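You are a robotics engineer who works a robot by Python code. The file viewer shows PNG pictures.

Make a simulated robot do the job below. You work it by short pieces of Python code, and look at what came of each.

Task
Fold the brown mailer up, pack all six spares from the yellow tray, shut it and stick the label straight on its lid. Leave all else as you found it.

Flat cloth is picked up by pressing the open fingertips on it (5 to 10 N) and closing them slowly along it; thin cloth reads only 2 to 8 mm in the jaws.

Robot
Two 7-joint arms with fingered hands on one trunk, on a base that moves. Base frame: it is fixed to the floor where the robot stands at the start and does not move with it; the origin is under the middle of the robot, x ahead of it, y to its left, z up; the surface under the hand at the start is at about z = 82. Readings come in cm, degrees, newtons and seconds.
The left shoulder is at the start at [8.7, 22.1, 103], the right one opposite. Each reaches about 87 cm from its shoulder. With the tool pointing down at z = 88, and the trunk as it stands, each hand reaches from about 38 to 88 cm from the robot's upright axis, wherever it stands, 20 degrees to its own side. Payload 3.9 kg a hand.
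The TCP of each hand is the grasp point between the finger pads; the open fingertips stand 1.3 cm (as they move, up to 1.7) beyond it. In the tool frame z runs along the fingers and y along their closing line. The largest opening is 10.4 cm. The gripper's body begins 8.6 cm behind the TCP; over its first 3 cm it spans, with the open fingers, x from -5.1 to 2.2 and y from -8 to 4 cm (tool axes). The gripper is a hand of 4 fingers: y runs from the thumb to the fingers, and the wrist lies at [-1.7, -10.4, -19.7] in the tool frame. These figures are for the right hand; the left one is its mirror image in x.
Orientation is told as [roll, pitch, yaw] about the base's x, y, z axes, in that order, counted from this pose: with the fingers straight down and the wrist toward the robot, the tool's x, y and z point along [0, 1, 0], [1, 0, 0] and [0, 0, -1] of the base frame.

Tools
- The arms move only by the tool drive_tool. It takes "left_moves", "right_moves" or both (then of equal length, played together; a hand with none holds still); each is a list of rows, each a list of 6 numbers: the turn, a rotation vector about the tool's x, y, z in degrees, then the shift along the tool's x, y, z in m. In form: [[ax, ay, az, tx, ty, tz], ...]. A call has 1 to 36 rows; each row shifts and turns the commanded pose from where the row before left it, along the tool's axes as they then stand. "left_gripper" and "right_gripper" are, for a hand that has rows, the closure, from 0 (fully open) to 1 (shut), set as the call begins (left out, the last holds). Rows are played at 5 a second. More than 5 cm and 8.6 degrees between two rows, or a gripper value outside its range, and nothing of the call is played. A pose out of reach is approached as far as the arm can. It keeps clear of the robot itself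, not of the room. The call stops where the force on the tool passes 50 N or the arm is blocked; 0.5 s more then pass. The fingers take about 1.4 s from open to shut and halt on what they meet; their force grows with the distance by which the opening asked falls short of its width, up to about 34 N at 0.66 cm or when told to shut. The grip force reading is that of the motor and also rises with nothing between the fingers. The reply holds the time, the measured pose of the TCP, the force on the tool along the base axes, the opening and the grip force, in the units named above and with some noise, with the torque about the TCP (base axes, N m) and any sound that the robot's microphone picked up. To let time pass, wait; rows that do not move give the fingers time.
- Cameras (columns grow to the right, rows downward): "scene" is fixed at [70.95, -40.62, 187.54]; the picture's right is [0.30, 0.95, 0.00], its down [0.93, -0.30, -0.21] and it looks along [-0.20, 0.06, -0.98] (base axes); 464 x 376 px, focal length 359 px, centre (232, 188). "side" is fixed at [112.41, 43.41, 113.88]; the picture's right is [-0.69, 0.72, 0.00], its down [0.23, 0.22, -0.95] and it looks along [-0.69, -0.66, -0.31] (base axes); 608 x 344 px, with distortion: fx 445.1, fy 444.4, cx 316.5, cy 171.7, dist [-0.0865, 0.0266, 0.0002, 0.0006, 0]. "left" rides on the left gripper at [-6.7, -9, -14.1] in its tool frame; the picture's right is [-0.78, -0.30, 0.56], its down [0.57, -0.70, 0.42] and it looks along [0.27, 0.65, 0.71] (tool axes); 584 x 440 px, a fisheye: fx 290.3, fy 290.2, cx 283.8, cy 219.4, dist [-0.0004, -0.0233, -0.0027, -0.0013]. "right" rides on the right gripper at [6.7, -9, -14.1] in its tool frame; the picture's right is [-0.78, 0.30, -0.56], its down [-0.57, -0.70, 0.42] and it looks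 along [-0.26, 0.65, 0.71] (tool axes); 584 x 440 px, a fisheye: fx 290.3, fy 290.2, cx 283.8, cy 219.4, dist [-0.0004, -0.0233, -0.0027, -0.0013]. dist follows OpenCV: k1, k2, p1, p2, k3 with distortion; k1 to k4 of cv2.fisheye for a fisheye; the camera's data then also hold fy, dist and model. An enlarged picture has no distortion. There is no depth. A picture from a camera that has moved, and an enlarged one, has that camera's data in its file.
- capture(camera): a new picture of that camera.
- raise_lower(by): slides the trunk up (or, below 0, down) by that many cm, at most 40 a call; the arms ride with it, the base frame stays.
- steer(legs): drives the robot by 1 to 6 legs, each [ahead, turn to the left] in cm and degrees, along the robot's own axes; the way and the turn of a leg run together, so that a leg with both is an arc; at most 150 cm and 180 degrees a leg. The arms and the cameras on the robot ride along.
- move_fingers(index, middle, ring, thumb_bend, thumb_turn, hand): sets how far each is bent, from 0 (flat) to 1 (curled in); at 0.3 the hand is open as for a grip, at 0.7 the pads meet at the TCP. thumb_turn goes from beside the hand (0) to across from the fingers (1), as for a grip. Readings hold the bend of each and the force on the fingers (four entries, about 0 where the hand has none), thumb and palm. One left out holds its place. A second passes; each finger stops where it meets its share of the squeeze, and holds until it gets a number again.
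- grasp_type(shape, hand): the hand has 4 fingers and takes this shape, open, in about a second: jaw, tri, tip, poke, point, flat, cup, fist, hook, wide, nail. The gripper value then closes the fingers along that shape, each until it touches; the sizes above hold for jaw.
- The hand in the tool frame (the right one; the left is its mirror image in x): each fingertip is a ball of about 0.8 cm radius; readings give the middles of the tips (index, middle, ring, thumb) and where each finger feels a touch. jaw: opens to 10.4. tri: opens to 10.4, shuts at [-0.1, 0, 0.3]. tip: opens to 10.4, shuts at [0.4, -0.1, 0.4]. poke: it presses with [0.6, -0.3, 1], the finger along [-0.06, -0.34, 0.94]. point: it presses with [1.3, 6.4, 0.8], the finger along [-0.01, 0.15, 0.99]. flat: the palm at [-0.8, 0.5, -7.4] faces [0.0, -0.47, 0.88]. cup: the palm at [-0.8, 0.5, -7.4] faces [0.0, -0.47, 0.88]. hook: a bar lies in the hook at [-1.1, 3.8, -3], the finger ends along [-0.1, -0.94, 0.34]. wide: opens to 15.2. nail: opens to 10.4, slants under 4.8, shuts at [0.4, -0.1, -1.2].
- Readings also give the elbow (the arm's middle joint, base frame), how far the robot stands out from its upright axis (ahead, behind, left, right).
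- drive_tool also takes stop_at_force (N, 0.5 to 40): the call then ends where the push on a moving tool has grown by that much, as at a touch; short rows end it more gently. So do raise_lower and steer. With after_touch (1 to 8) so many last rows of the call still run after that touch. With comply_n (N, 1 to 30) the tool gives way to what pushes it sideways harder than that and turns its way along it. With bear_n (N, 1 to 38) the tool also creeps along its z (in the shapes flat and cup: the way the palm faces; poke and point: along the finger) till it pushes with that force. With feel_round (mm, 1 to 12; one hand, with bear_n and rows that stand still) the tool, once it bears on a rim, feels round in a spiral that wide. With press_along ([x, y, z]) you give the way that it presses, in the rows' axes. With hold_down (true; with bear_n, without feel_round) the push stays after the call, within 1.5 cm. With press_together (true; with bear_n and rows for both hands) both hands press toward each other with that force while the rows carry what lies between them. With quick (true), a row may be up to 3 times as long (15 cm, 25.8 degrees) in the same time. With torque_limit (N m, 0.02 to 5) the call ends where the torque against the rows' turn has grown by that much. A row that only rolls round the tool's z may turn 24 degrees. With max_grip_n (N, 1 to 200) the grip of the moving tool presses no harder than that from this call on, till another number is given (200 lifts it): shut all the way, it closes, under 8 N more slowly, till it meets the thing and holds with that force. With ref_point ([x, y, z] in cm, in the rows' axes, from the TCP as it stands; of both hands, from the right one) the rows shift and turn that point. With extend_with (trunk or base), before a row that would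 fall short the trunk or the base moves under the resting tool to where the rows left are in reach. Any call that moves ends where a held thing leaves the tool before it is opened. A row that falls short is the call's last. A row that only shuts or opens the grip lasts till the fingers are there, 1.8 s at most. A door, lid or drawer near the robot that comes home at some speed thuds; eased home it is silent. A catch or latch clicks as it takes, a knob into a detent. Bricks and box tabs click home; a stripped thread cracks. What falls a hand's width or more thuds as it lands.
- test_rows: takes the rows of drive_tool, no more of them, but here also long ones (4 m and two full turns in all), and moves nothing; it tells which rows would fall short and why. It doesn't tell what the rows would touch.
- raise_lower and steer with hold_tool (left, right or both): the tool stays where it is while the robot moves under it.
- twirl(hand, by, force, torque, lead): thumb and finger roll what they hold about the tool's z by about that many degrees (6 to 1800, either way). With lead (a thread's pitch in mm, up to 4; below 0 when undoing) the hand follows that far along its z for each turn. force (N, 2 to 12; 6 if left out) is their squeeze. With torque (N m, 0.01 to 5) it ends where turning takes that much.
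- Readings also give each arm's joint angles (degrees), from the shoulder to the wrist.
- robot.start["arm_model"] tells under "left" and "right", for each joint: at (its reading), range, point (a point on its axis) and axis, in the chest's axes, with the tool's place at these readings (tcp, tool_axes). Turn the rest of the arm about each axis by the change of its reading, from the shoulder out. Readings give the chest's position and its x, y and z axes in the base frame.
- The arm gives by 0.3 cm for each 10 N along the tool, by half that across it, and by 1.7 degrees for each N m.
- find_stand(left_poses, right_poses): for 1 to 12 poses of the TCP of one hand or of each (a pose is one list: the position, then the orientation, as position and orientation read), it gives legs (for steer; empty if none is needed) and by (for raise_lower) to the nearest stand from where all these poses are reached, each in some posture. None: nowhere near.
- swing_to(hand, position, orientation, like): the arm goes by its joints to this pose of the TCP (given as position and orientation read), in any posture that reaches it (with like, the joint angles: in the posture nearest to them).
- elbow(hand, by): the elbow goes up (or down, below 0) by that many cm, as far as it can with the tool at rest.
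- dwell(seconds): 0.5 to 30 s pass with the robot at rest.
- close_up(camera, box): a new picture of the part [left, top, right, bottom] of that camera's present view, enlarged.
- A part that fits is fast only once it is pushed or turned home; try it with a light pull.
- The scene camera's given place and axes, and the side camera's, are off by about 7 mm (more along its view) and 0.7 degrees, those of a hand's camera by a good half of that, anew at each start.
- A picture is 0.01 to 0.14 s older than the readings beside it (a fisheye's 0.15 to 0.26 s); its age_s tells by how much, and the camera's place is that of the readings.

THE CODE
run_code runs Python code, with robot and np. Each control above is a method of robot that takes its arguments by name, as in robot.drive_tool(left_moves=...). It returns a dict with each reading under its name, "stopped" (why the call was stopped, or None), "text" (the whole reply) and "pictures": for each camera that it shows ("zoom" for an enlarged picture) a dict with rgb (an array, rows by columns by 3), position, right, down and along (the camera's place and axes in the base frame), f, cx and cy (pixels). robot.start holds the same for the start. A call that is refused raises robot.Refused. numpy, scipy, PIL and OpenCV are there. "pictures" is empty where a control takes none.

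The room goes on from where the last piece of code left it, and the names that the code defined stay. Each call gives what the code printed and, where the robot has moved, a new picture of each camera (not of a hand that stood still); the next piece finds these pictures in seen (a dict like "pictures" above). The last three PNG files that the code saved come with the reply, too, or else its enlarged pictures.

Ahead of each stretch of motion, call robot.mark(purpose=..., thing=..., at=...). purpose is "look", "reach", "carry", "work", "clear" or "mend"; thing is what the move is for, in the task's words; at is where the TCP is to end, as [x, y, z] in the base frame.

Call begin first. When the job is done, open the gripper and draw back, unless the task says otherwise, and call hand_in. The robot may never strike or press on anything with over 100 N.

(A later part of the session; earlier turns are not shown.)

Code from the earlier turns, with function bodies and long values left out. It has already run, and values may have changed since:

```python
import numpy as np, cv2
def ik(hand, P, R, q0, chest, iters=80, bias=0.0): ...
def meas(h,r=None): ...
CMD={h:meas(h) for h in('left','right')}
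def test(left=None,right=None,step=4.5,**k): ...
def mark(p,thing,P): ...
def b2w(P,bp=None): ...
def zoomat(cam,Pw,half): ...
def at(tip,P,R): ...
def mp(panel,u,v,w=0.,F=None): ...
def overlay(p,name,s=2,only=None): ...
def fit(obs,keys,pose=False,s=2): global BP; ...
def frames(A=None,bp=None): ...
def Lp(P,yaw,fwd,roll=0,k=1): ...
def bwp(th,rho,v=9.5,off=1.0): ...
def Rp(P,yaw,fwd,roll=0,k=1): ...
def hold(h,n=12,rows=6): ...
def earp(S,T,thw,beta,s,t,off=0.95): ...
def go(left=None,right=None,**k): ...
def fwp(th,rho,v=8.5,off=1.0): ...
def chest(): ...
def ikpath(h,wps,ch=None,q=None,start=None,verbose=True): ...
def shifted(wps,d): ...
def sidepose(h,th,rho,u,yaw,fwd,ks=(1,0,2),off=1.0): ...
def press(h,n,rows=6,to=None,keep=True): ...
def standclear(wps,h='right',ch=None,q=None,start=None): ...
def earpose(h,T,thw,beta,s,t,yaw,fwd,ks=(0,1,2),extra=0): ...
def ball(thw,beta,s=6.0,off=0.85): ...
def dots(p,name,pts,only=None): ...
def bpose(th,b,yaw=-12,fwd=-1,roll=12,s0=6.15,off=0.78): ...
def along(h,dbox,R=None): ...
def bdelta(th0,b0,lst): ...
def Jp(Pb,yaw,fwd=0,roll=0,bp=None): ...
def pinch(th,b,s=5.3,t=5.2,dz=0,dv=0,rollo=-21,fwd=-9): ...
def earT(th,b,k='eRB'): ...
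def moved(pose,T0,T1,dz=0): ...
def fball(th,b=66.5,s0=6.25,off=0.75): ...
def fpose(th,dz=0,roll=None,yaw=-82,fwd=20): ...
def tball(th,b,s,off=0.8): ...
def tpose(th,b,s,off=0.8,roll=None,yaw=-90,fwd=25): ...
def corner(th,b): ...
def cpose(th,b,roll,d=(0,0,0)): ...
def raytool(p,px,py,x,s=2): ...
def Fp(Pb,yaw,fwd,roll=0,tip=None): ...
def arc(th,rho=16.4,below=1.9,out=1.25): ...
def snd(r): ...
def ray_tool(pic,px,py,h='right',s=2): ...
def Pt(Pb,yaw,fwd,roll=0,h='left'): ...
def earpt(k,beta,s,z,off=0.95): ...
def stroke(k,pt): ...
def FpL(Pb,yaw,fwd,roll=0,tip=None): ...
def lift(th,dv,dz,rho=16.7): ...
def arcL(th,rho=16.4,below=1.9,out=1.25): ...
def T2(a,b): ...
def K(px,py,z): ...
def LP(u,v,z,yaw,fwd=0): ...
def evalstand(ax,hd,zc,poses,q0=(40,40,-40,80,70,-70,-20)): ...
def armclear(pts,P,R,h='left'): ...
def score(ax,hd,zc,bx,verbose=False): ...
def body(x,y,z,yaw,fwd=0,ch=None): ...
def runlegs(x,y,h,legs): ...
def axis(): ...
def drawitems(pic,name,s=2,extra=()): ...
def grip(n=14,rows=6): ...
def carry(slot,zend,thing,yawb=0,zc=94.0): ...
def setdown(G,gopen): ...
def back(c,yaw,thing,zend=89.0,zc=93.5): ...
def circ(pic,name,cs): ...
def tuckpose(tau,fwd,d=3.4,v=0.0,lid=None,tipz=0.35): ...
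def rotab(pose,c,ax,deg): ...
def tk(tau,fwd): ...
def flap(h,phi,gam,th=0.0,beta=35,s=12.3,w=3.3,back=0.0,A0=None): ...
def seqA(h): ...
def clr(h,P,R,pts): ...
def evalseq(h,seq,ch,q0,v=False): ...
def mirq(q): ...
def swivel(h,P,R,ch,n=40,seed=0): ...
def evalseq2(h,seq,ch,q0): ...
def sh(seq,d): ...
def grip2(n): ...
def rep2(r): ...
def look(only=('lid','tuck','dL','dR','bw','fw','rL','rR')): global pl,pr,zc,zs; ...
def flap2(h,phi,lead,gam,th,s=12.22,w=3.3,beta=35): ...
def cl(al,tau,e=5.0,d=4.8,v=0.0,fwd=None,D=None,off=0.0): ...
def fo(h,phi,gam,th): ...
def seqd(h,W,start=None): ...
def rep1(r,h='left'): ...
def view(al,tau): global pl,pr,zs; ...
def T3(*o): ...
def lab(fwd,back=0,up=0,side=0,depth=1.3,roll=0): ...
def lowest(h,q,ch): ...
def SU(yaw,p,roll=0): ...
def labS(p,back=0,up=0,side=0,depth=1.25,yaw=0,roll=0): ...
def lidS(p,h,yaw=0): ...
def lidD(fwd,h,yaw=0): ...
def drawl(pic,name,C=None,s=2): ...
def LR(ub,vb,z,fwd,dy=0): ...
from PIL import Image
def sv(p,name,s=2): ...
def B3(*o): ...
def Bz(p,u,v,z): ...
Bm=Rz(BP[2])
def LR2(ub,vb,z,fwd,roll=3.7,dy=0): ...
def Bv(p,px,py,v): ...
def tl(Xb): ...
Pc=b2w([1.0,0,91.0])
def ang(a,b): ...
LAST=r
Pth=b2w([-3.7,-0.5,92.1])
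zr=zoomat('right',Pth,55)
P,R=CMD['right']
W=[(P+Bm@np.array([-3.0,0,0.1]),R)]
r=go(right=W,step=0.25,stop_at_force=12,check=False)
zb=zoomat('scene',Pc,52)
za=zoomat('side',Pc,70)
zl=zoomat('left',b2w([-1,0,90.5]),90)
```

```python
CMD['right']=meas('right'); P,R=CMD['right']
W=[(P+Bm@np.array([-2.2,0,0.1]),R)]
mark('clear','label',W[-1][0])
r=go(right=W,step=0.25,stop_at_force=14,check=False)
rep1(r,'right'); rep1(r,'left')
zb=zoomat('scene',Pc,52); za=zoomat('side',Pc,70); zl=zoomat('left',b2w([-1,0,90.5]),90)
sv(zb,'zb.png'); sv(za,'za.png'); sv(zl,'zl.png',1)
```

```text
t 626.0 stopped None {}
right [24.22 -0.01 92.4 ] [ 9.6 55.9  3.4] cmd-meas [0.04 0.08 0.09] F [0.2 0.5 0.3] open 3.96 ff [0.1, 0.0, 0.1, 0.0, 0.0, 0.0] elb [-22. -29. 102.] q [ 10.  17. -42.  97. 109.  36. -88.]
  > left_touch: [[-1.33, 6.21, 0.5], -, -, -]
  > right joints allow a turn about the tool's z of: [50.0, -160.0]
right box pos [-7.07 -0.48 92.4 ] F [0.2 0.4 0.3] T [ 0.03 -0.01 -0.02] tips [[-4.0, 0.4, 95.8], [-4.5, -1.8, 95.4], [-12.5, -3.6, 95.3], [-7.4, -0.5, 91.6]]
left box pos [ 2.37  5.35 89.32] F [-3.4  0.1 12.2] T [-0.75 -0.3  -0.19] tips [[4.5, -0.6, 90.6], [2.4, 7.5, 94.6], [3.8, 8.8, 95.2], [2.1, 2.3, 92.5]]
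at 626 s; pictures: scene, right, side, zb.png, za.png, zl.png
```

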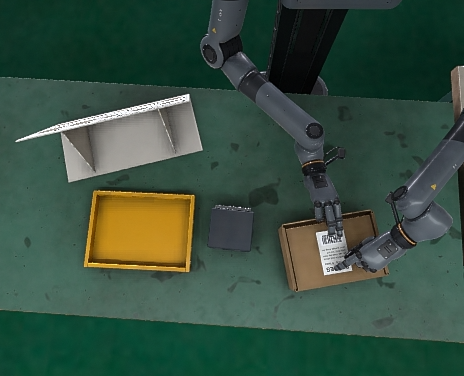

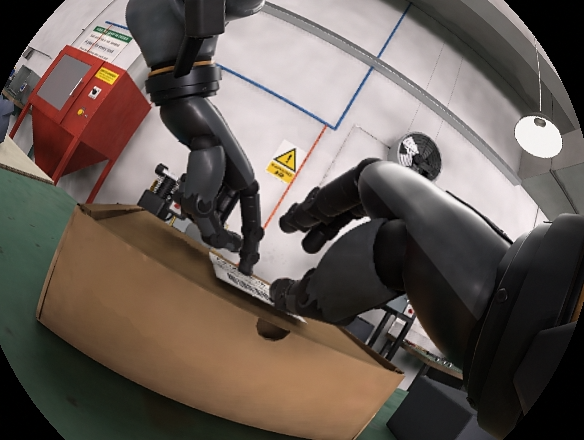

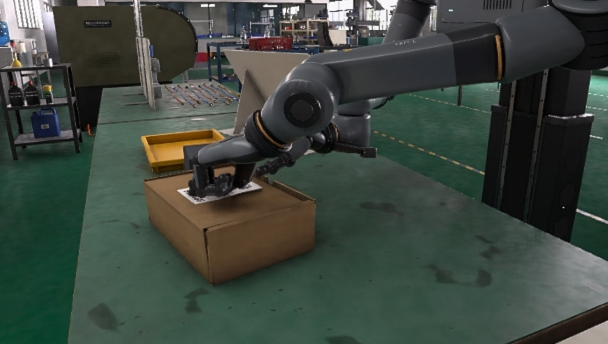

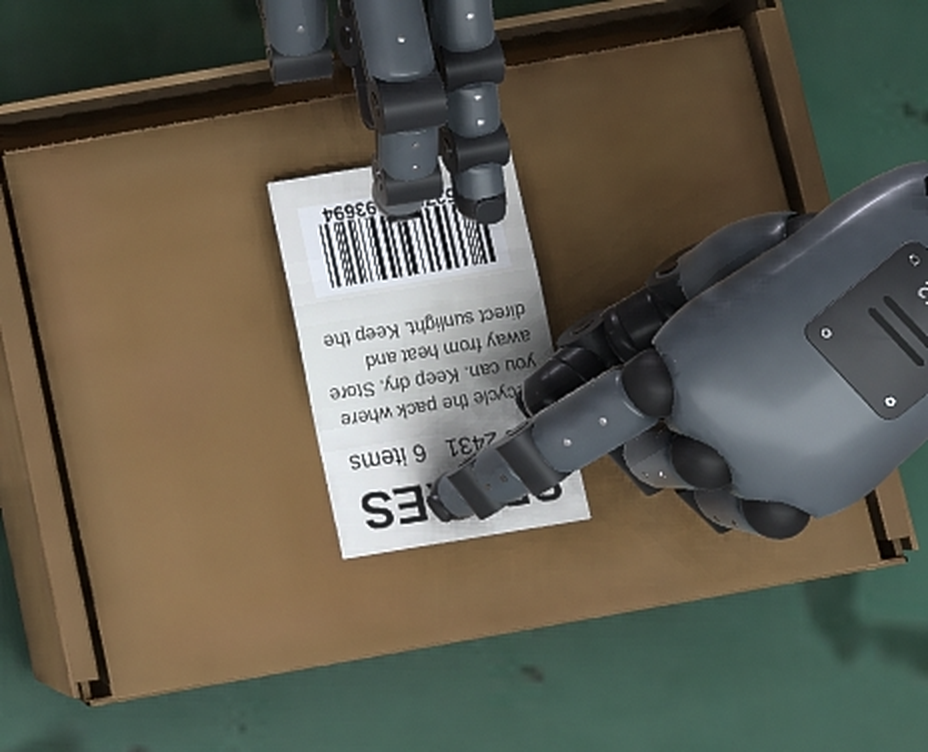

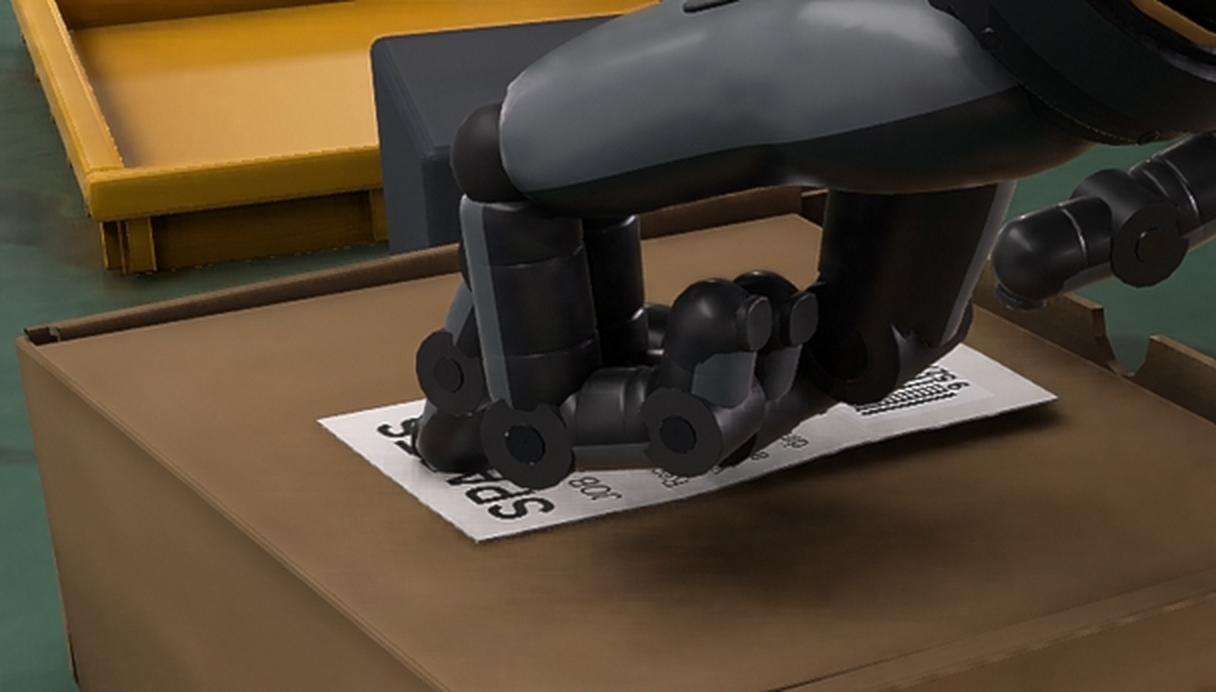

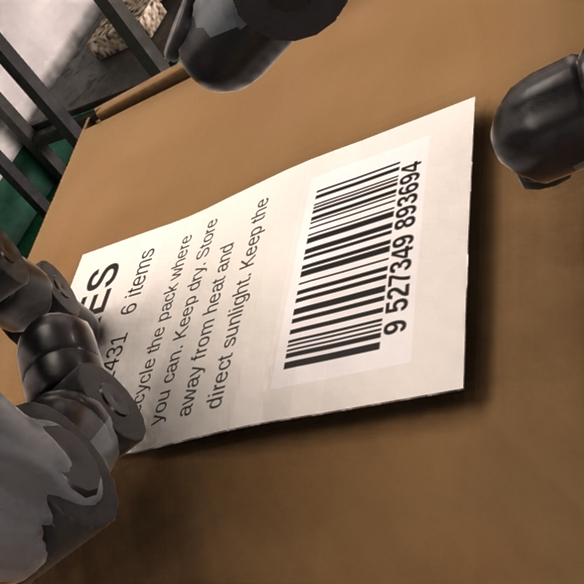

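```python
CMD['right']=meas('right'); CMD['left']=meas('left'); P,R=CMD['right']
Wr=[(P+Bm@np.array(d),R) for d in ([-1.5,-0.2,0.9],[-3.6,-1.2,3.0],[-5.5,-2.5,5.5])]
Wl=[Pt(p,-58,10) for p in ([4.4,-0.5,91.6],[2.4,-0.5,92.2],[0.4,-0.5,91.6])]
for Pq,Rq_ in Wr[-1:]:
    q,e,er,pts=ik('right',Pq,Rq_,np.array(LAST['right_joint angles']),chest(),iters=200); print(q.round(0),round(e,2),pts[3].round(0),lowest('right',q,chest()))
mark('reach','label',Wl[-1][0])
r=go(right=Wr,left=Wl,step=1.8)
rep1(r,'left')
P1=Pt([0.4,-0.5,90.4],-58,10)
mark('work','label',P1[0])
r=go(left=[P1],step=0.4,stop_at_force=5,check=False); rep1(r,'left')
P,R=CMD['left']
r=go(left=[(P,R)],n=5,bear_n=9,press_along=[float(a) for a in R.T@[0,0,-1.]],check=False); rep1(r,'left')
zb=zoomat('scene',Pc,52); za=zoomat('side',Pc,70); zl=zoomat('left',b2w([-1,0,90.5]),90)
sv(zb,'zb.png'); sv(za,'za.png'); sv(zl,'zl.png',1)
```

```text
[   3.   27.  -39.  117.  122.   38. -101.] 0.0 [-27. -34. 102.] (np.float64(95.2), np.float64(11.0))
t 628.2 stopped None {}
left [28.44  6.77 89.75] [-48.1   8.5   0.2] cmd-meas [-0.01 -0.01  0.81] F [0.3 0.5 0.5] open 9.58 ff [1.0, 0.0, 0.0, 0.1, 0.0, 0.0] elb [ -8.  36. 115.] q [ 44.  42. -59.  86.  61. -35.  -1.]
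right [19.11 -3.58 98.1 ] [ 9.6 55.8  3.4] cmd-meas [ 0.11  0.17 -0.2 ] F [-0.5  0.2 -0.7] open 3.96 ff [0.0, 0.0, 0.0, 0.0, 0.0, 0.1] elb [-26. -35. 103.] q [   3.   28.  -40.  118.  122.   38. -100.]
  > left_touch: [[-1.28, 6.19, 0.61], -, -, -]
  > left joints allow a turn about the tool's z of: [60.0, -80.0]
  > right joints allow a turn about the tool's z of: [60.0, -160.0]
left box pos [-1.75  5.48 89.75] F [0.3 0.5 0.5] T [-0.05 -0.04  0.02] tips [[0.5, -0.5, 90.6], [-1.7, 7.3, 95.2], [-0.2, 8.6, 95.7], [-1.9, 2.3, 92.7]]
t 629.3 stopped stopped in row 3 (left hand): the force on the tool changed by as much as was asked; the commanded pose now lies on the row's line, as far along as the tool got {}
left [28.48  6.85 89.61] [-47.9   8.6   0.1] cmd-meas [0. 0. 0.] F [ 0.1 -0.2  0.6] open 9.58 ff [1.8, 0.0, 0.0, 0.0, 0.0, 0.0] elb [ -8.  36. 115.] q [ 44.  42. -59.  86.  62. -35.  -2.]
  > left_touch: [[-1.31, 6.22, 0.65], -, -, -]
  > left joints allow a turn about the tool's z of: [60.0, -80.0]
  > stopped in row 3 (left hand): the force on the tool changed by as much as was asked; the commanded pose now lies on the row's line, as far along as the tool got
left box pos [-1.7   5.54 89.61] F [ 0.  -0.2  0.6] T [-0.07 -0.02  0.03] tips [[0.6, -0.4, 90.6], [-1.6, 7.4, 95.0], [-0.2, 8.7, 95.6], [-1.9, 2.3, 92.6]]
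t 630.6 stopped None {}
left [28.42  6.88 89.47] [-48.    9.4   0.3] cmd-meas [0. 0. 0.] F [-0.1  1.5  7.8] open 0.02 ff [7.5, 0.0, 0.0, 0.1, 0.0, 0.0] elb [ -8.  36. 114.] q [ 44.  42. -59.  85.  61. -34.  -2.]
  > left_mean force: [-0.16, 1.09, 5.63]
  > left_touch: [[-1.32, 6.33, 0.47], -, -, -]
  > right_mean force: [0.09, 0.18, 0.18]
  > left joints allow a turn about the tool's z of: [60.0, -80.0]
left box pos [-1.76  5.59 89.47] F [0.2 1.5 7.8] T [-0.43 -0.17  0.  ] tips [[0.4, -0.4, 90.5], [-1.7, 7.5, 94.9], [-0.3, 8.8, 95.4], [-2.0, 2.4, 92.5]]
at 631 s; pictures: scene, right, left, side, zb.png, za.png, zl.png
```

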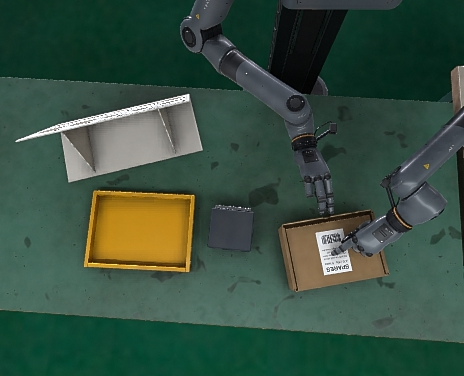

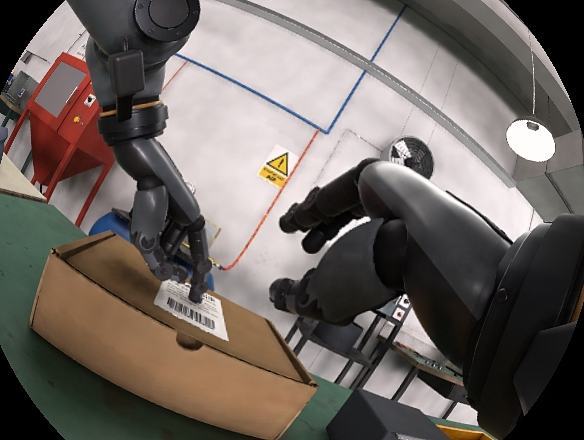

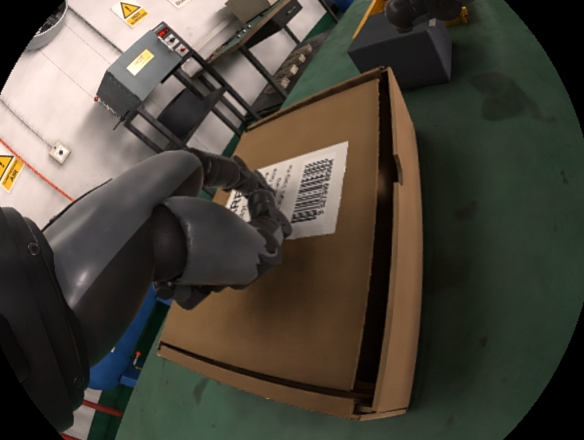

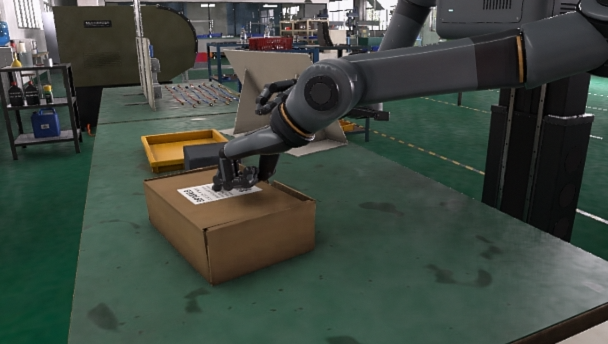

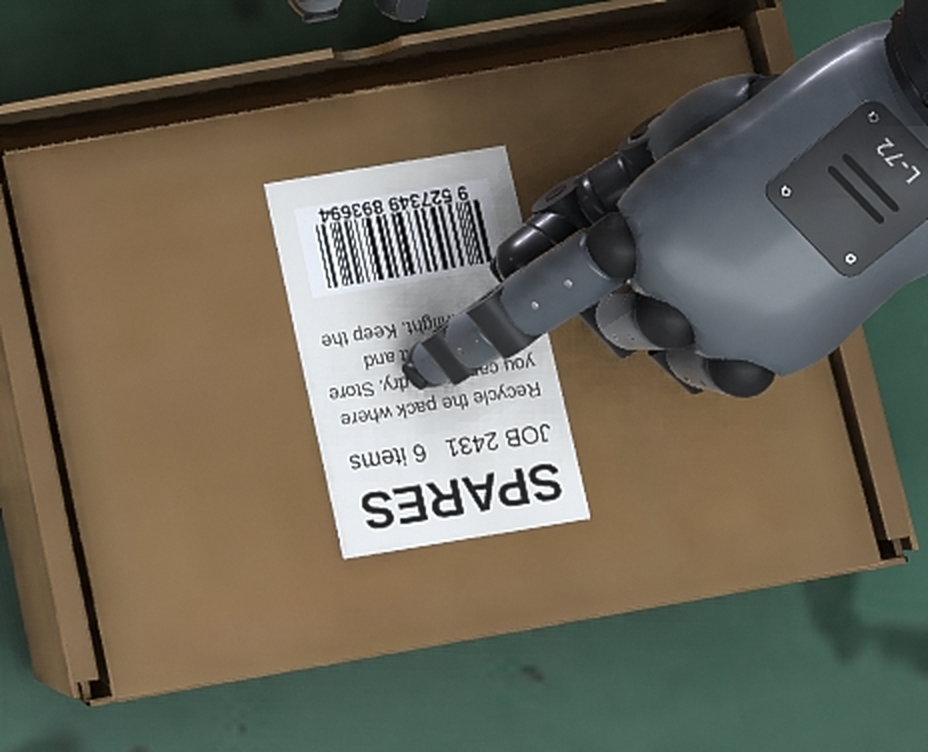

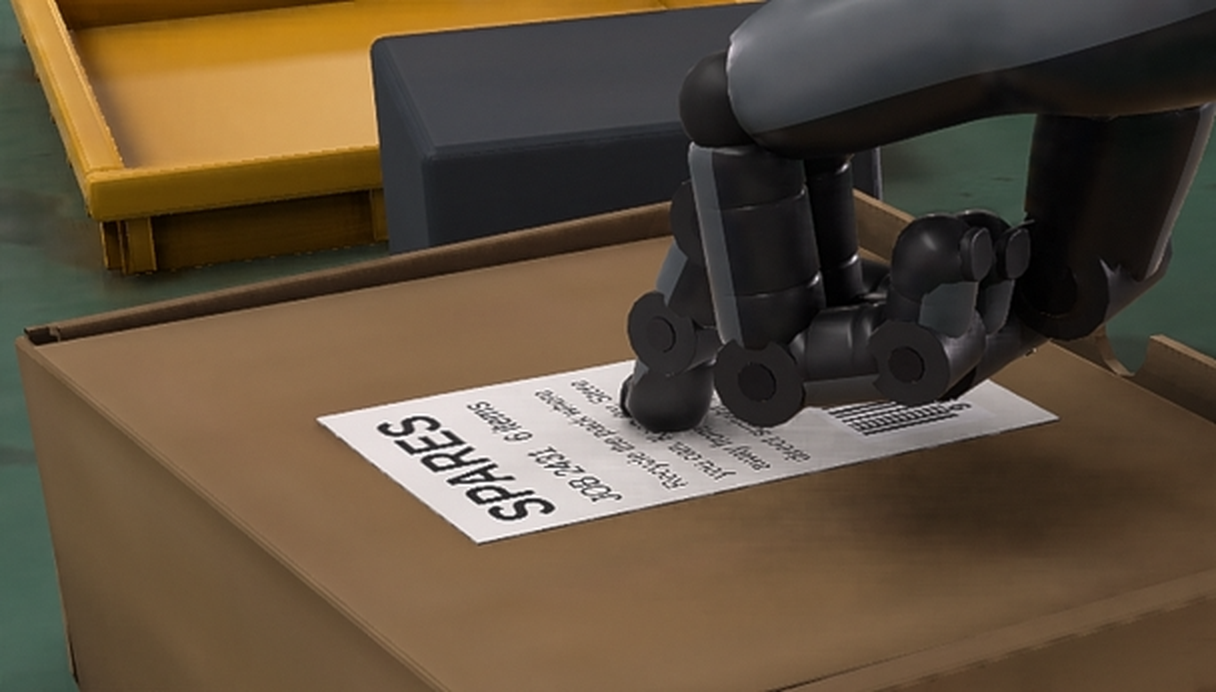

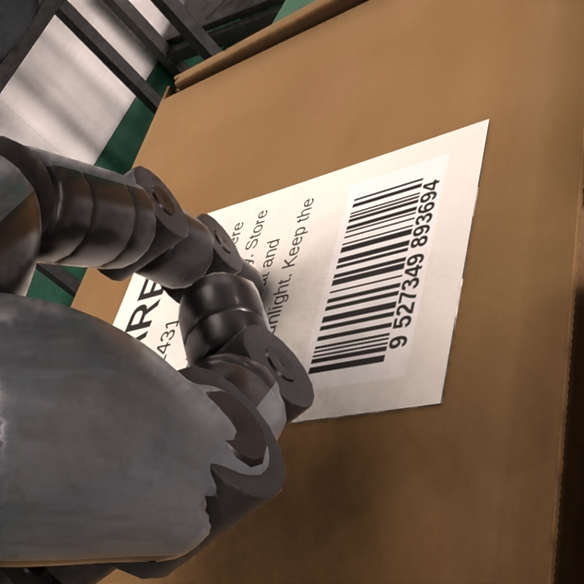

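```python
Wl=[Pt(p,-58,10) for p in ([0.2,-0.5,92.0],[-1.6,-0.5,92.5],[-3.4,-0.5,91.4])]
mark('reach','label',Wl[-1][0])
r=go(left=Wl,step=1.8); rep1(r,'left')
P,R=CMD['left']
mark('work','label',Pt([-3.4,-0.5,90.4],-58,10)[0])
r=go(left=[(P,R)],n=8,bear_n=9,press_along=[float(a) for a in R.T@[0,0,-1.]],check=False); rep1(r,'left')
zb=zoomat('scene',Pc,58); za=zoomat('side',Pc,95)
sv(zb,'zb.png'); sv(za,'za.png')
```

```text
t 631.9 stopped None {}
left [24.7   6.06 89.78] [-47.9   9.1  -0.1] cmd-meas [-0.02  0.06  0.58] F [-0.4  0.8  0.7] open 0.02 ff [0.1, 0.0, 0.0, 0.0, 0.0, 0.0] elb [-11.  38. 114.] q [ 39.  45. -58.  95.  53. -35.   6.]
  > left joints allow a turn about the tool's z of: [100.0, -80.0]
left box pos [-5.55  5.41 89.78] F [-0.2  0.9  0.7] T [-0.03 -0.   -0.02] tips [[-3.4, -0.5, 90.8], [-5.5, 7.3, 95.2], [-4.1, 8.7, 95.7], [-5.7, 2.2, 92.8]]
t 633.8 stopped None {}
left [24.82  5.97 89.23] [-47.8  10.4  -0.1] cmd-meas [0. 0. 0.] F [-1.4  3.   8.6] open 0.02 ff [9.1, 0.0, 0.0, 0.0, 0.0, 0.1] elb [-11.  38. 113.] q [ 38.  45. -58.  94.  52. -33.   5.]
  > left_mean force: [-0.02, 1.54, 5.94]
  > left_touch: [[-1.36, 6.29, 0.45], -, -, -]
  > right_mean force: [0.03, 0.12, 0.13]
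  > left joints allow a turn about the tool's z of: [90.0, -80.0]
left box pos [-5.45  5.3  89.23] F [-0.9  3.2  8.6] T [-0.56 -0.25  0.  ] tips [[-3.1, -0.7, 90.4], [-5.4, 7.3, 94.6], [-4.0, 8.7, 95.1], [-5.7, 2.2, 92.3]]
at 634 s; pictures: scene, left, side, zb.png, za.png
```

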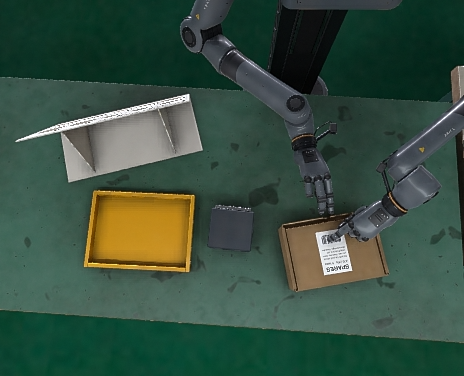

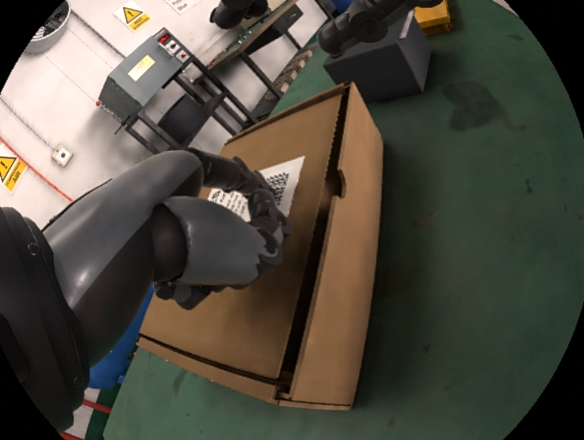

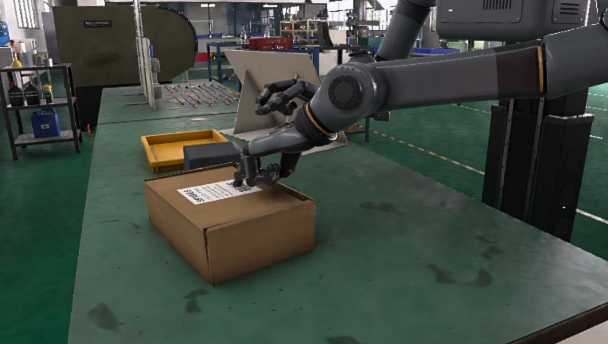

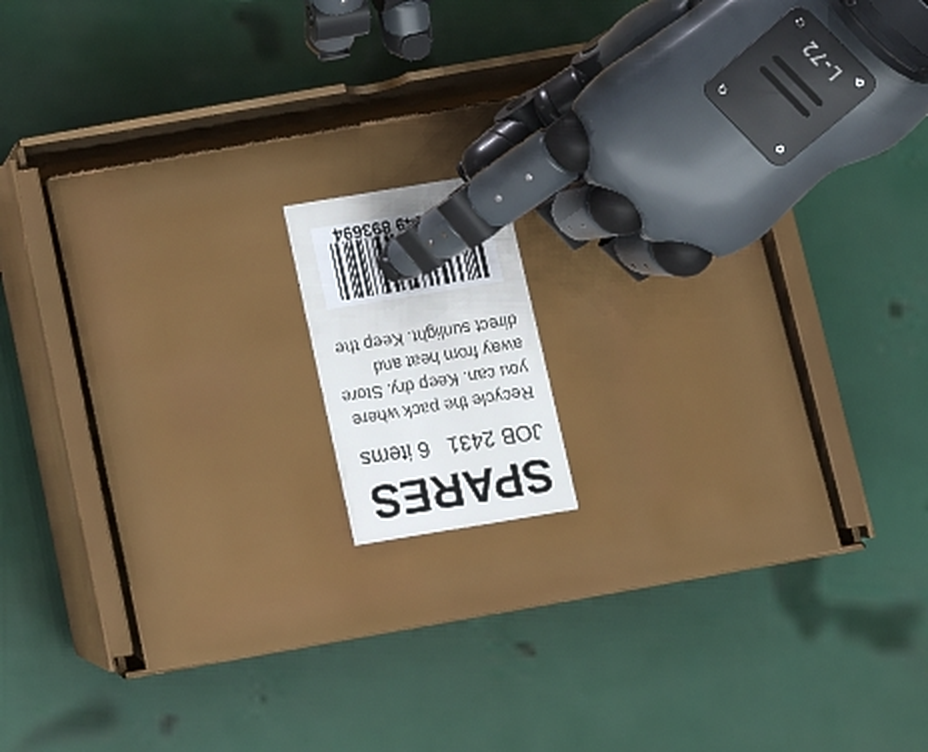

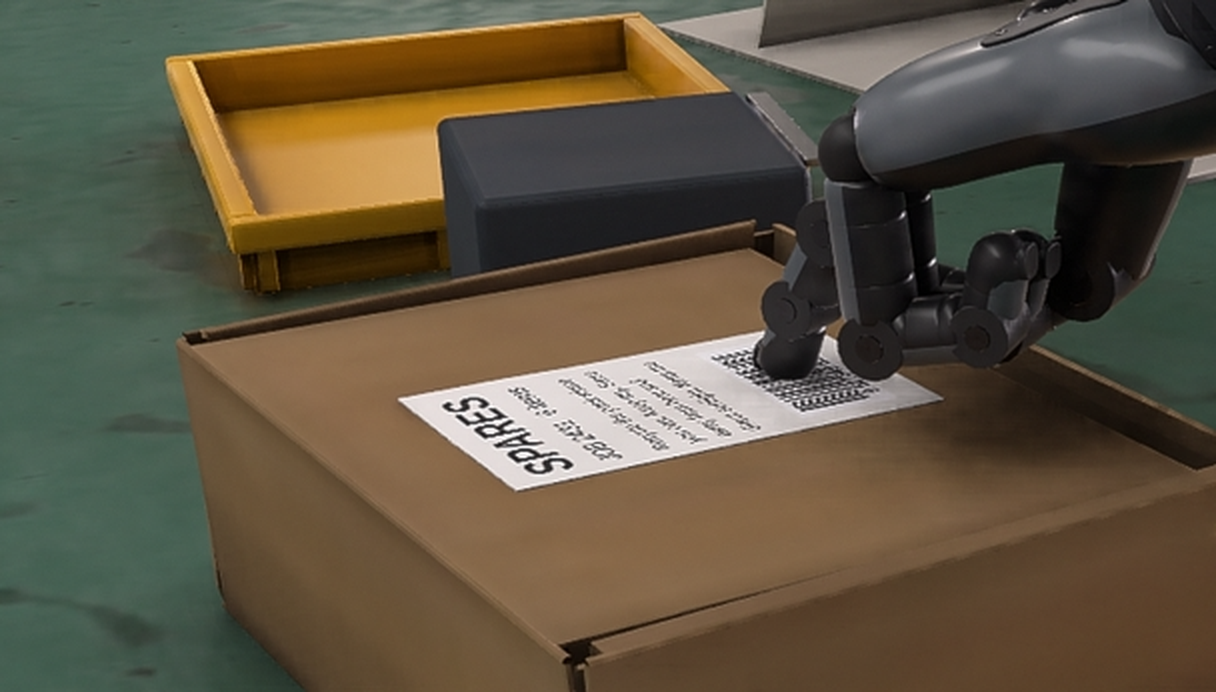

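```python
CMD['right']=meas('right'); P,R=CMD['right']
Wl=[Pt([-3.3,-0.4,93.0],-58,10),Pt([-5,3,99],-52,15),Pt([-9,10,106],-42,22)]
Wr=[(P+Bm@np.array(d),R) for d in ([-0.3,0,0.8],[-1.2,-1,3.5],[-2.5,-2.5,7.0])]
for h,W in (('left',Wl),('right',Wr)):
    q=np.array(LAST[h+'_joint angles'])
    for Pq,Rq_ in W:
        q,e,er,pts=ik(h,Pq,Rq_,q,chest(),iters=200); print(h,q.round(0),round(e,2),pts[3].round(0),lowest(h,q,chest()))
test(left=Wl,right=Wr)
```

```text
left [ 39.  47. -56.  97.  54. -36.   6.] 0.0 [-11.  39. 115.] (np.float64(104.5), np.float64(49.2))
left [ 30.  56. -49. 112.  44. -37.  20.] 0.0 [-15.  43. 115.] (np.float64(108.3), np.float64(51.0))
left [  9.  67. -32. 132.  27. -36.  38.] 0.0 [-24.  47. 117.] (np.float64(111.0), np.float64(55.1))
right [   3.   28.  -40.  119.  124.   39. -102.] 0.0 [-26. -35. 103.] (np.float64(96.1), np.float64(10.9))
right [   3.   32.  -38.  125.  130.   41. -106.] 0.0 [-27. -37. 104.] (np.float64(98.1), np.float64(10.6))
right [   3.   37.  -34.  131.  138.   43. -110.] 0.0 [-27. -39. 105.] (np.float64(99.5), np.float64(10.4))
every row is in reach
left fingertips at the last pose, as now bent (base frame): [[68.7, -1.9, 105.6], [65.1, 6.3, 108.4], [66.2, 7.9, 108.9], [65.6, 0.9, 106.9]]
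right fingertips at the last pose, as now bent (base frame): [[63.4, -15.6, 108.4], [62.5, -17.7, 108.0], [54.2, -18.4, 107.9], [59.9, -16.1, 104.2]]
at 634 s; pictures: scene, side
```

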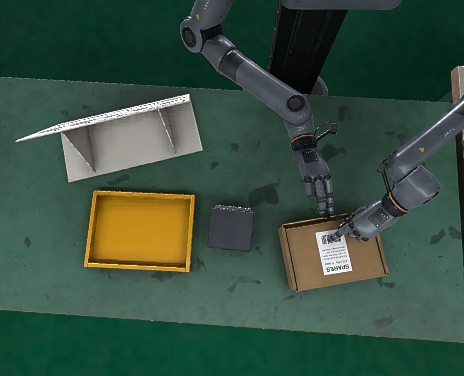

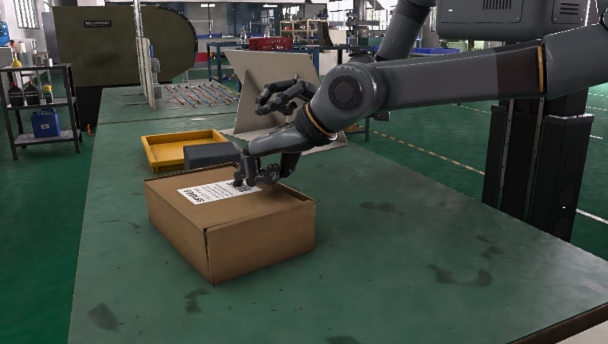

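```python
Wl=[Pt([-3.3,-0.4,93.0],-58,10),Pt([-4,4,99],-54,15),Pt([-6,13,105],-48,20)]
mark('clear','brown mailer',Wl[-1][0])
r=go(left=Wl,right=Wr,step=3.0,lg=0.0,rg=0.0,max_grip_n=200)
r=robot.grasp_type(shape='jaw',hand='left'); LAST=r
print(r['text'])
zb=zoomat('scene',Pc,62); za=zoomat('side',b2w([0,0,87]),110); zl=zoomat('left',b2w([0,0,89]),130)
sv(zb,'zb.png'); sv(za,'za.png'); sv(zl,'zl.png')
```

```text
t 636.2 stopped None {}
left [ 19.26  18.27 102.53] [-38.6  18.4   0.3] cmd-meas [-0.13 -0.09  0.36] F [-0.3  0.5 -1.4] open 0.02 ff [0.0, 0.1, 0.0, 0.0, 0.1, 0.1] elb [-22.  49. 122.] q [ 18.  76. -36. 124.  53. -28.  19.]
right [ 17.24  -6.36 104.89] [ 9.5 55.8  3.4] cmd-meas [-0.29  0.05  0.16] F [-0.1  0.8 -0.3] open 9.9 ff [0.0, 0.0, 0.0, 0.0, 0.1, 0.0] elb [-26. -39. 105.] q [   3.   37.  -35.  132.  138.   44. -109.]
  > left joints allow a turn about the tool's z of: [10.0, -110.0]
  > right joints allow a turn about the tool's z of: [70.0, -170.0]
t: 637.1
left_position: [69.88, 6.72, 102.54]
left_orientation: [0.3, -18.4, -57.0]
left_ft_force: [0.0, -0.4, -0.7]
left_torque: [-0.02, 0.01, 0.01]
left_opening: 9.62
left_gripper_force: 0.0
left_shape: jaw
left_bend: [0.3, 0.33, 0.38, 0.35, 0.97]
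left_finger forces: [0.0, 0.0, 0.1, 0.0, 0.1, 0.0]
left_fingertips: [[-1.22, 5.94, 0.35], [1.11, 5.49, 0.45], [3.4, 4.82, 0.28], [-0.24, -5.45, 0.34]]
left_joint angles: [18.4, 76.1, -36.6, 124.2, 53.1, -28.0, 19.0]
left_elbow: [40.62, 48.5, 122.06]
right_position: [60.24, -16.03, 104.9]
right_orientation: [6.1, -55.6, -13.8]
right_ft_force: [-0.2, -0.5, 0.8]
right_torque: [0.03, -0.01, 0.01]
right_opening: 9.9
right_gripper_force: 0.2
right_shape: tri
right_bend: [0.3, 0.3, 0.95, 0.32, 0.98]
right_finger forces: [0.1, 0.1, 0.0, 0.0, 0.0, 0.0]
right_fingertips: [[1.23, 5.92, 0.29], [-1.11, 5.98, 0.32], [-3.02, -0.67, -5.45], [0.02, -6.02, 0.1]]
right_joint angles: [2.8, 37.4, -34.7, 131.7, 138.0, 43.8, -108.9]
right_elbow: [8.65, -33.45, 105.22]
trunk travel left (down, up): [-74.3, 19.7]
robot x, y, heading: [10.78, 6.12, -18.7]
stands out: [63.2, 24.0, 56.8, 46.2]
chest position: [10.64, 6.32, 128.91]
chest axes: [[0.9485, -0.3167, -0.0001], [0.3167, 0.9485, -0.0001], [0.0001, 0.0, 1.0]]
at 638 s; pictures: scene, right, left, side, zb.png, za.png, zl.png
```

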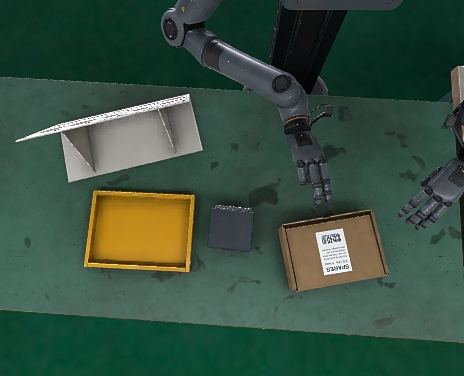

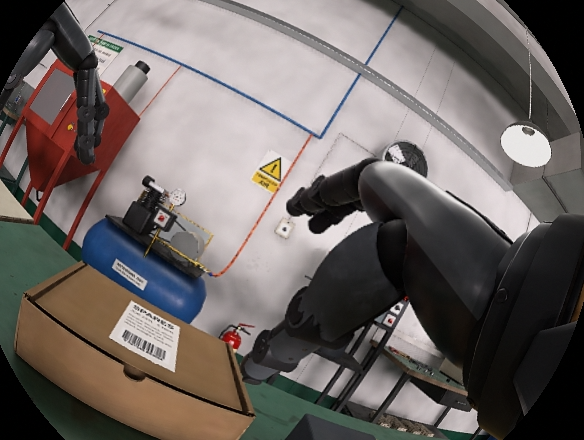

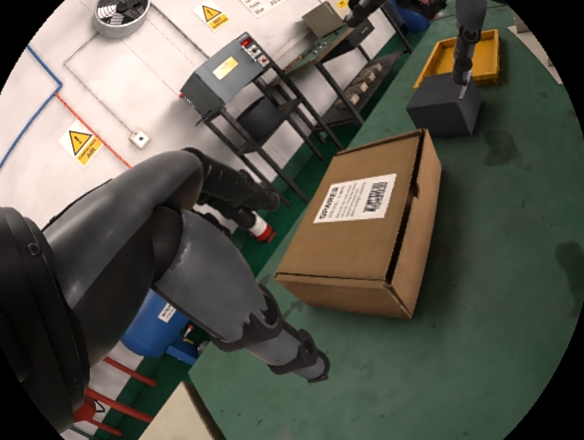

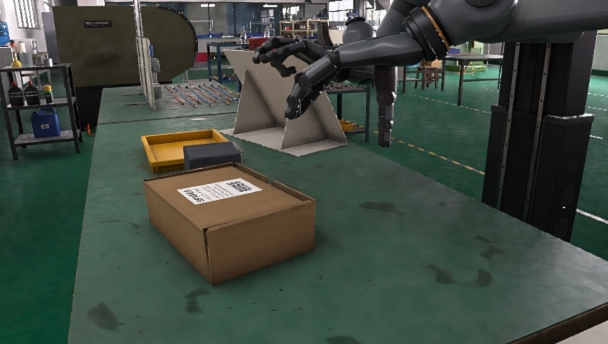

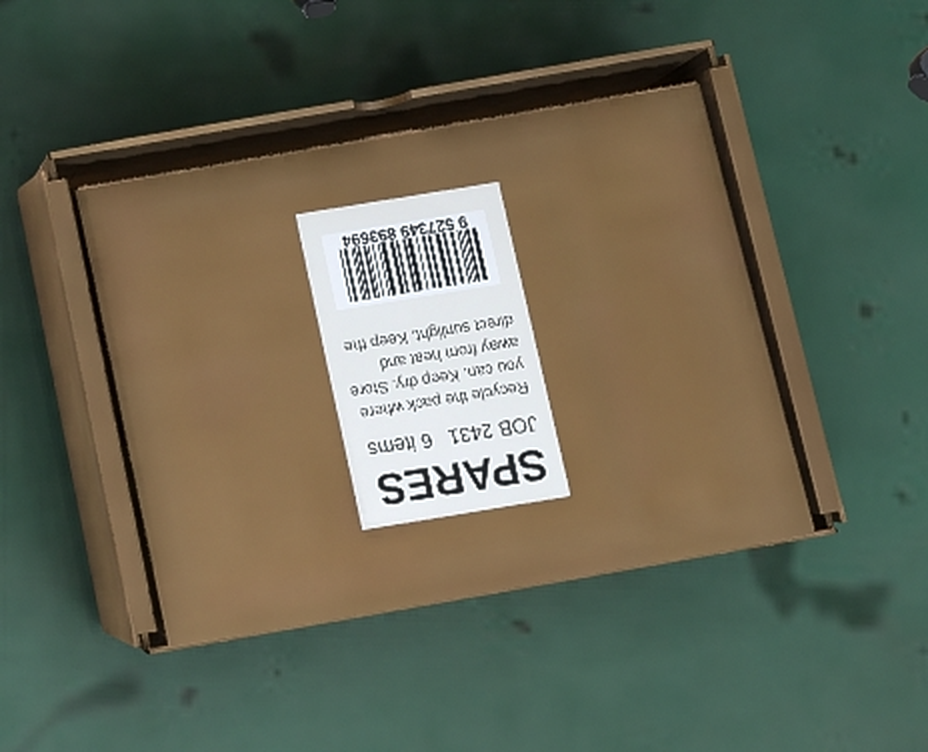

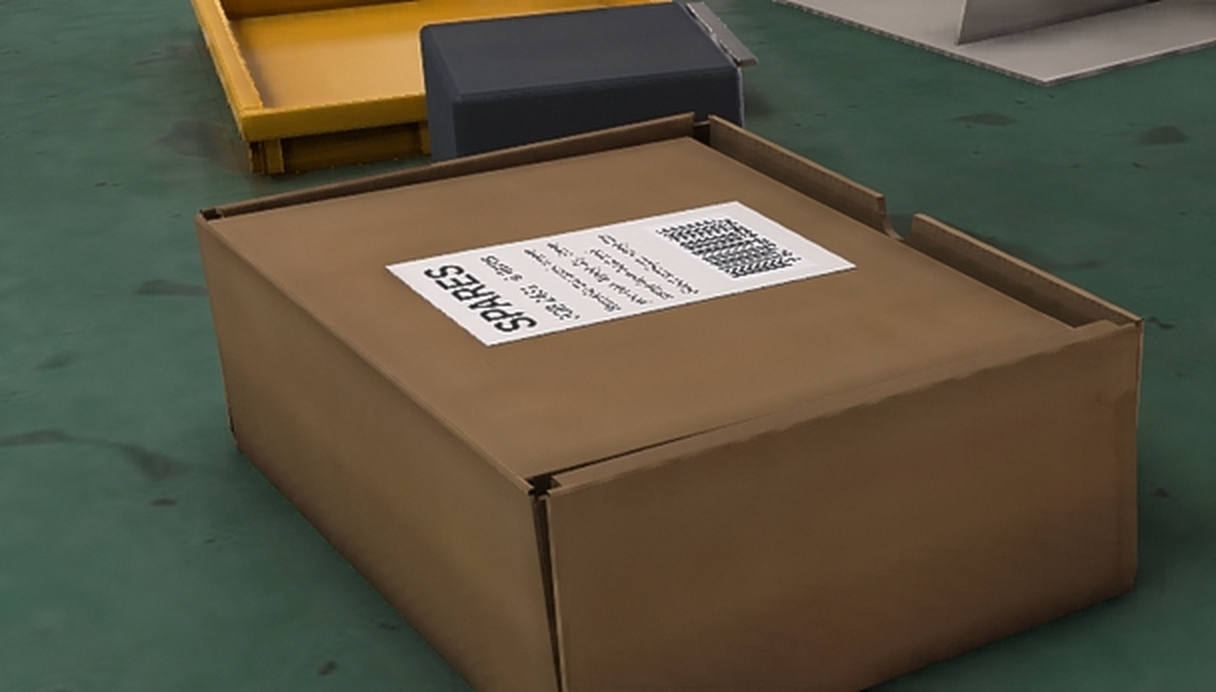

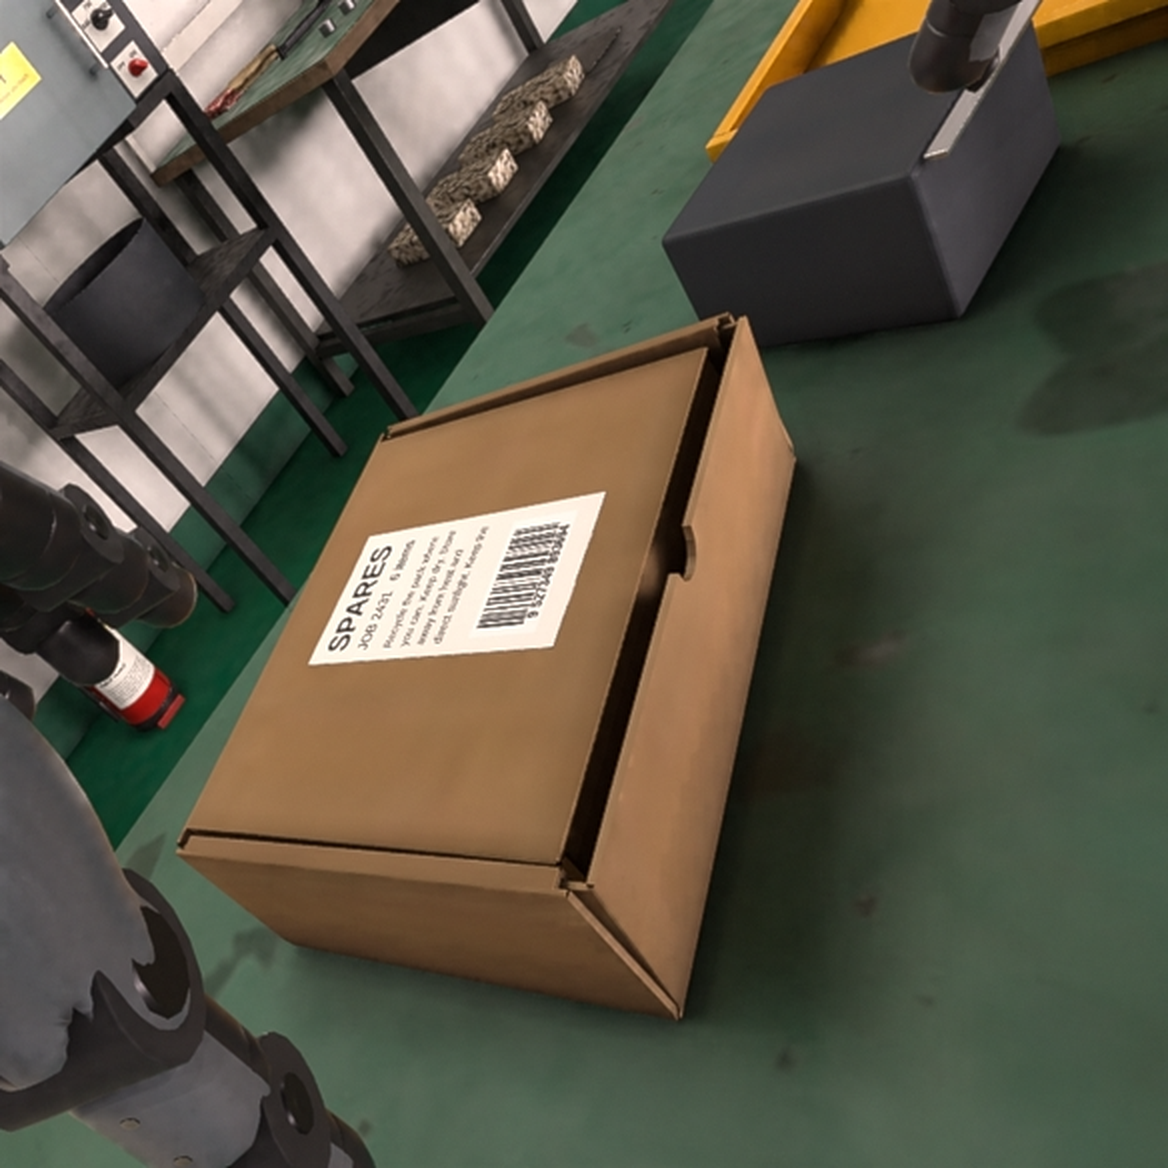

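```python
c={'fr':B3((zb,362/2,530/2),(za,386/2,267/2)),'fl':B3((zb,570/2,495/2),(za,489/2,346/2)),'nl':B3((zb,498/2,182/2),(za,856/2,268/2)),'nr':B3((zb,296/2,214/2),(za,736/2,201/2))}
for k,v in c.items(): print(k,v)
print('label far',ang(c['fr'][0],c['fl'][0]),'near',ang(c['nr'][0],c['nl'][0]))
a=Bz(zb,148,653,90.22); b=Bz(zb,838,531,90.22); print('back',a,b,ang(a,b))
a=Bz(zb,76,188,89.6); b=Bz(zb,695,84,89.6); print('front',a,b,ang(a,b))
print('front wall top',B3((zb,51/2,152/2),(za,712/2,116/2)),B3((zb,711/2,41/2),(za,1142/2,319/2)))
print('lid corner',B3((zb,76/2,188/2),(za,692/2,139/2)))
now=robot.capture(camera='scene')['pictures']['scene']['rgb']; st=robot.start['pictures']['scene']['rgb']
Image.fromarray(np.hstack([st,now])).resize((464*3,564),Image.LANCZOS).save('cmp.png')
now=robot.capture(camera='side')['pictures']['side']['rgb']; st=robot.start['pictures']['side']['rgb']
Image.fromarray(np.hstack([st,now])).save('cmp2.png')
```

```text
fr (array([ 5.87, -4.36, 90.06]), [0.03, 0.03])
fl (array([ 5.89,  3.29, 90.03]), [0.02, 0.02])
nl (array([-5.5 ,  3.36, 89.69]), [0.01, 0.01])
nr (array([-5.55, -4.25, 89.74]), [0.02, 0.02])
label far -0.15 near -0.38
back [  8.81 -12.79  90.22] [ 8.67 12.38 90.22] 0.32
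front [ -7.79 -12.05  89.6 ] [-7.86 11.43 89.6 ] 0.17
front wall top (array([ -9.2 , -12.76,  89.91]), [0.03, 0.03]) (array([-9.35, 12.31, 89.91]), [0.04, 0.04])
lid corner (array([ -7.87, -12.  ,  89.47]), [0.07, 0.07])
at 641 s; pictures: cmp.png, cmp2.png
```

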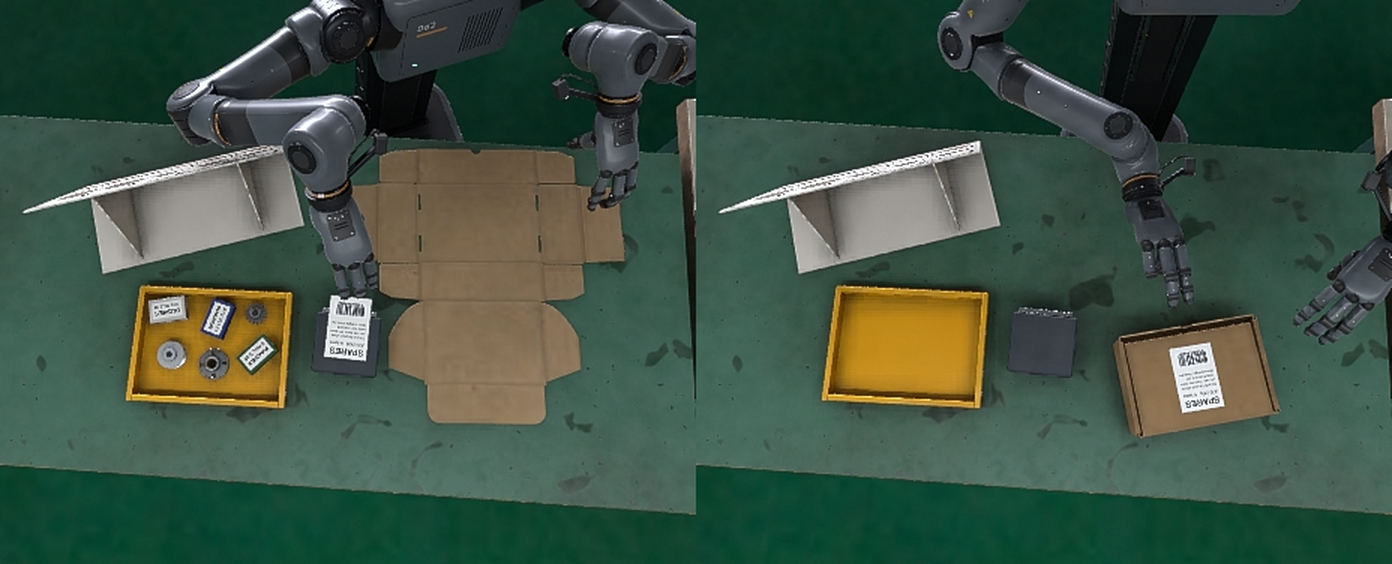

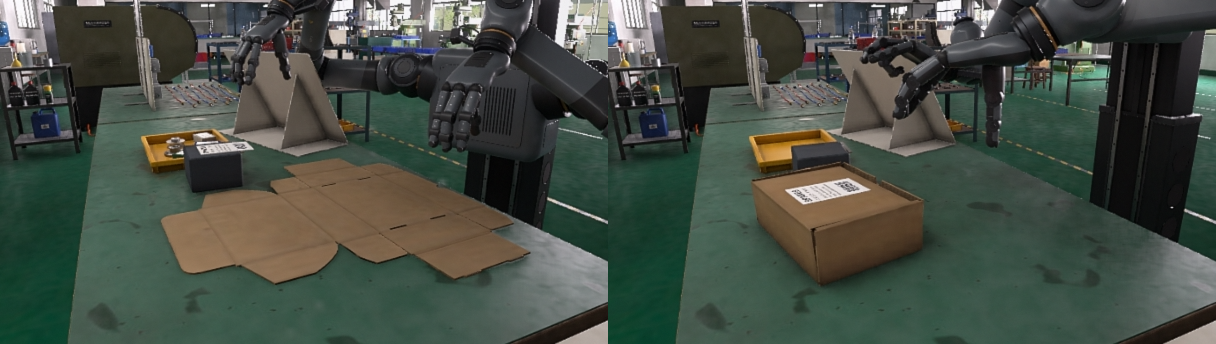

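Request:
hand_in()

```text
Handed in.
```

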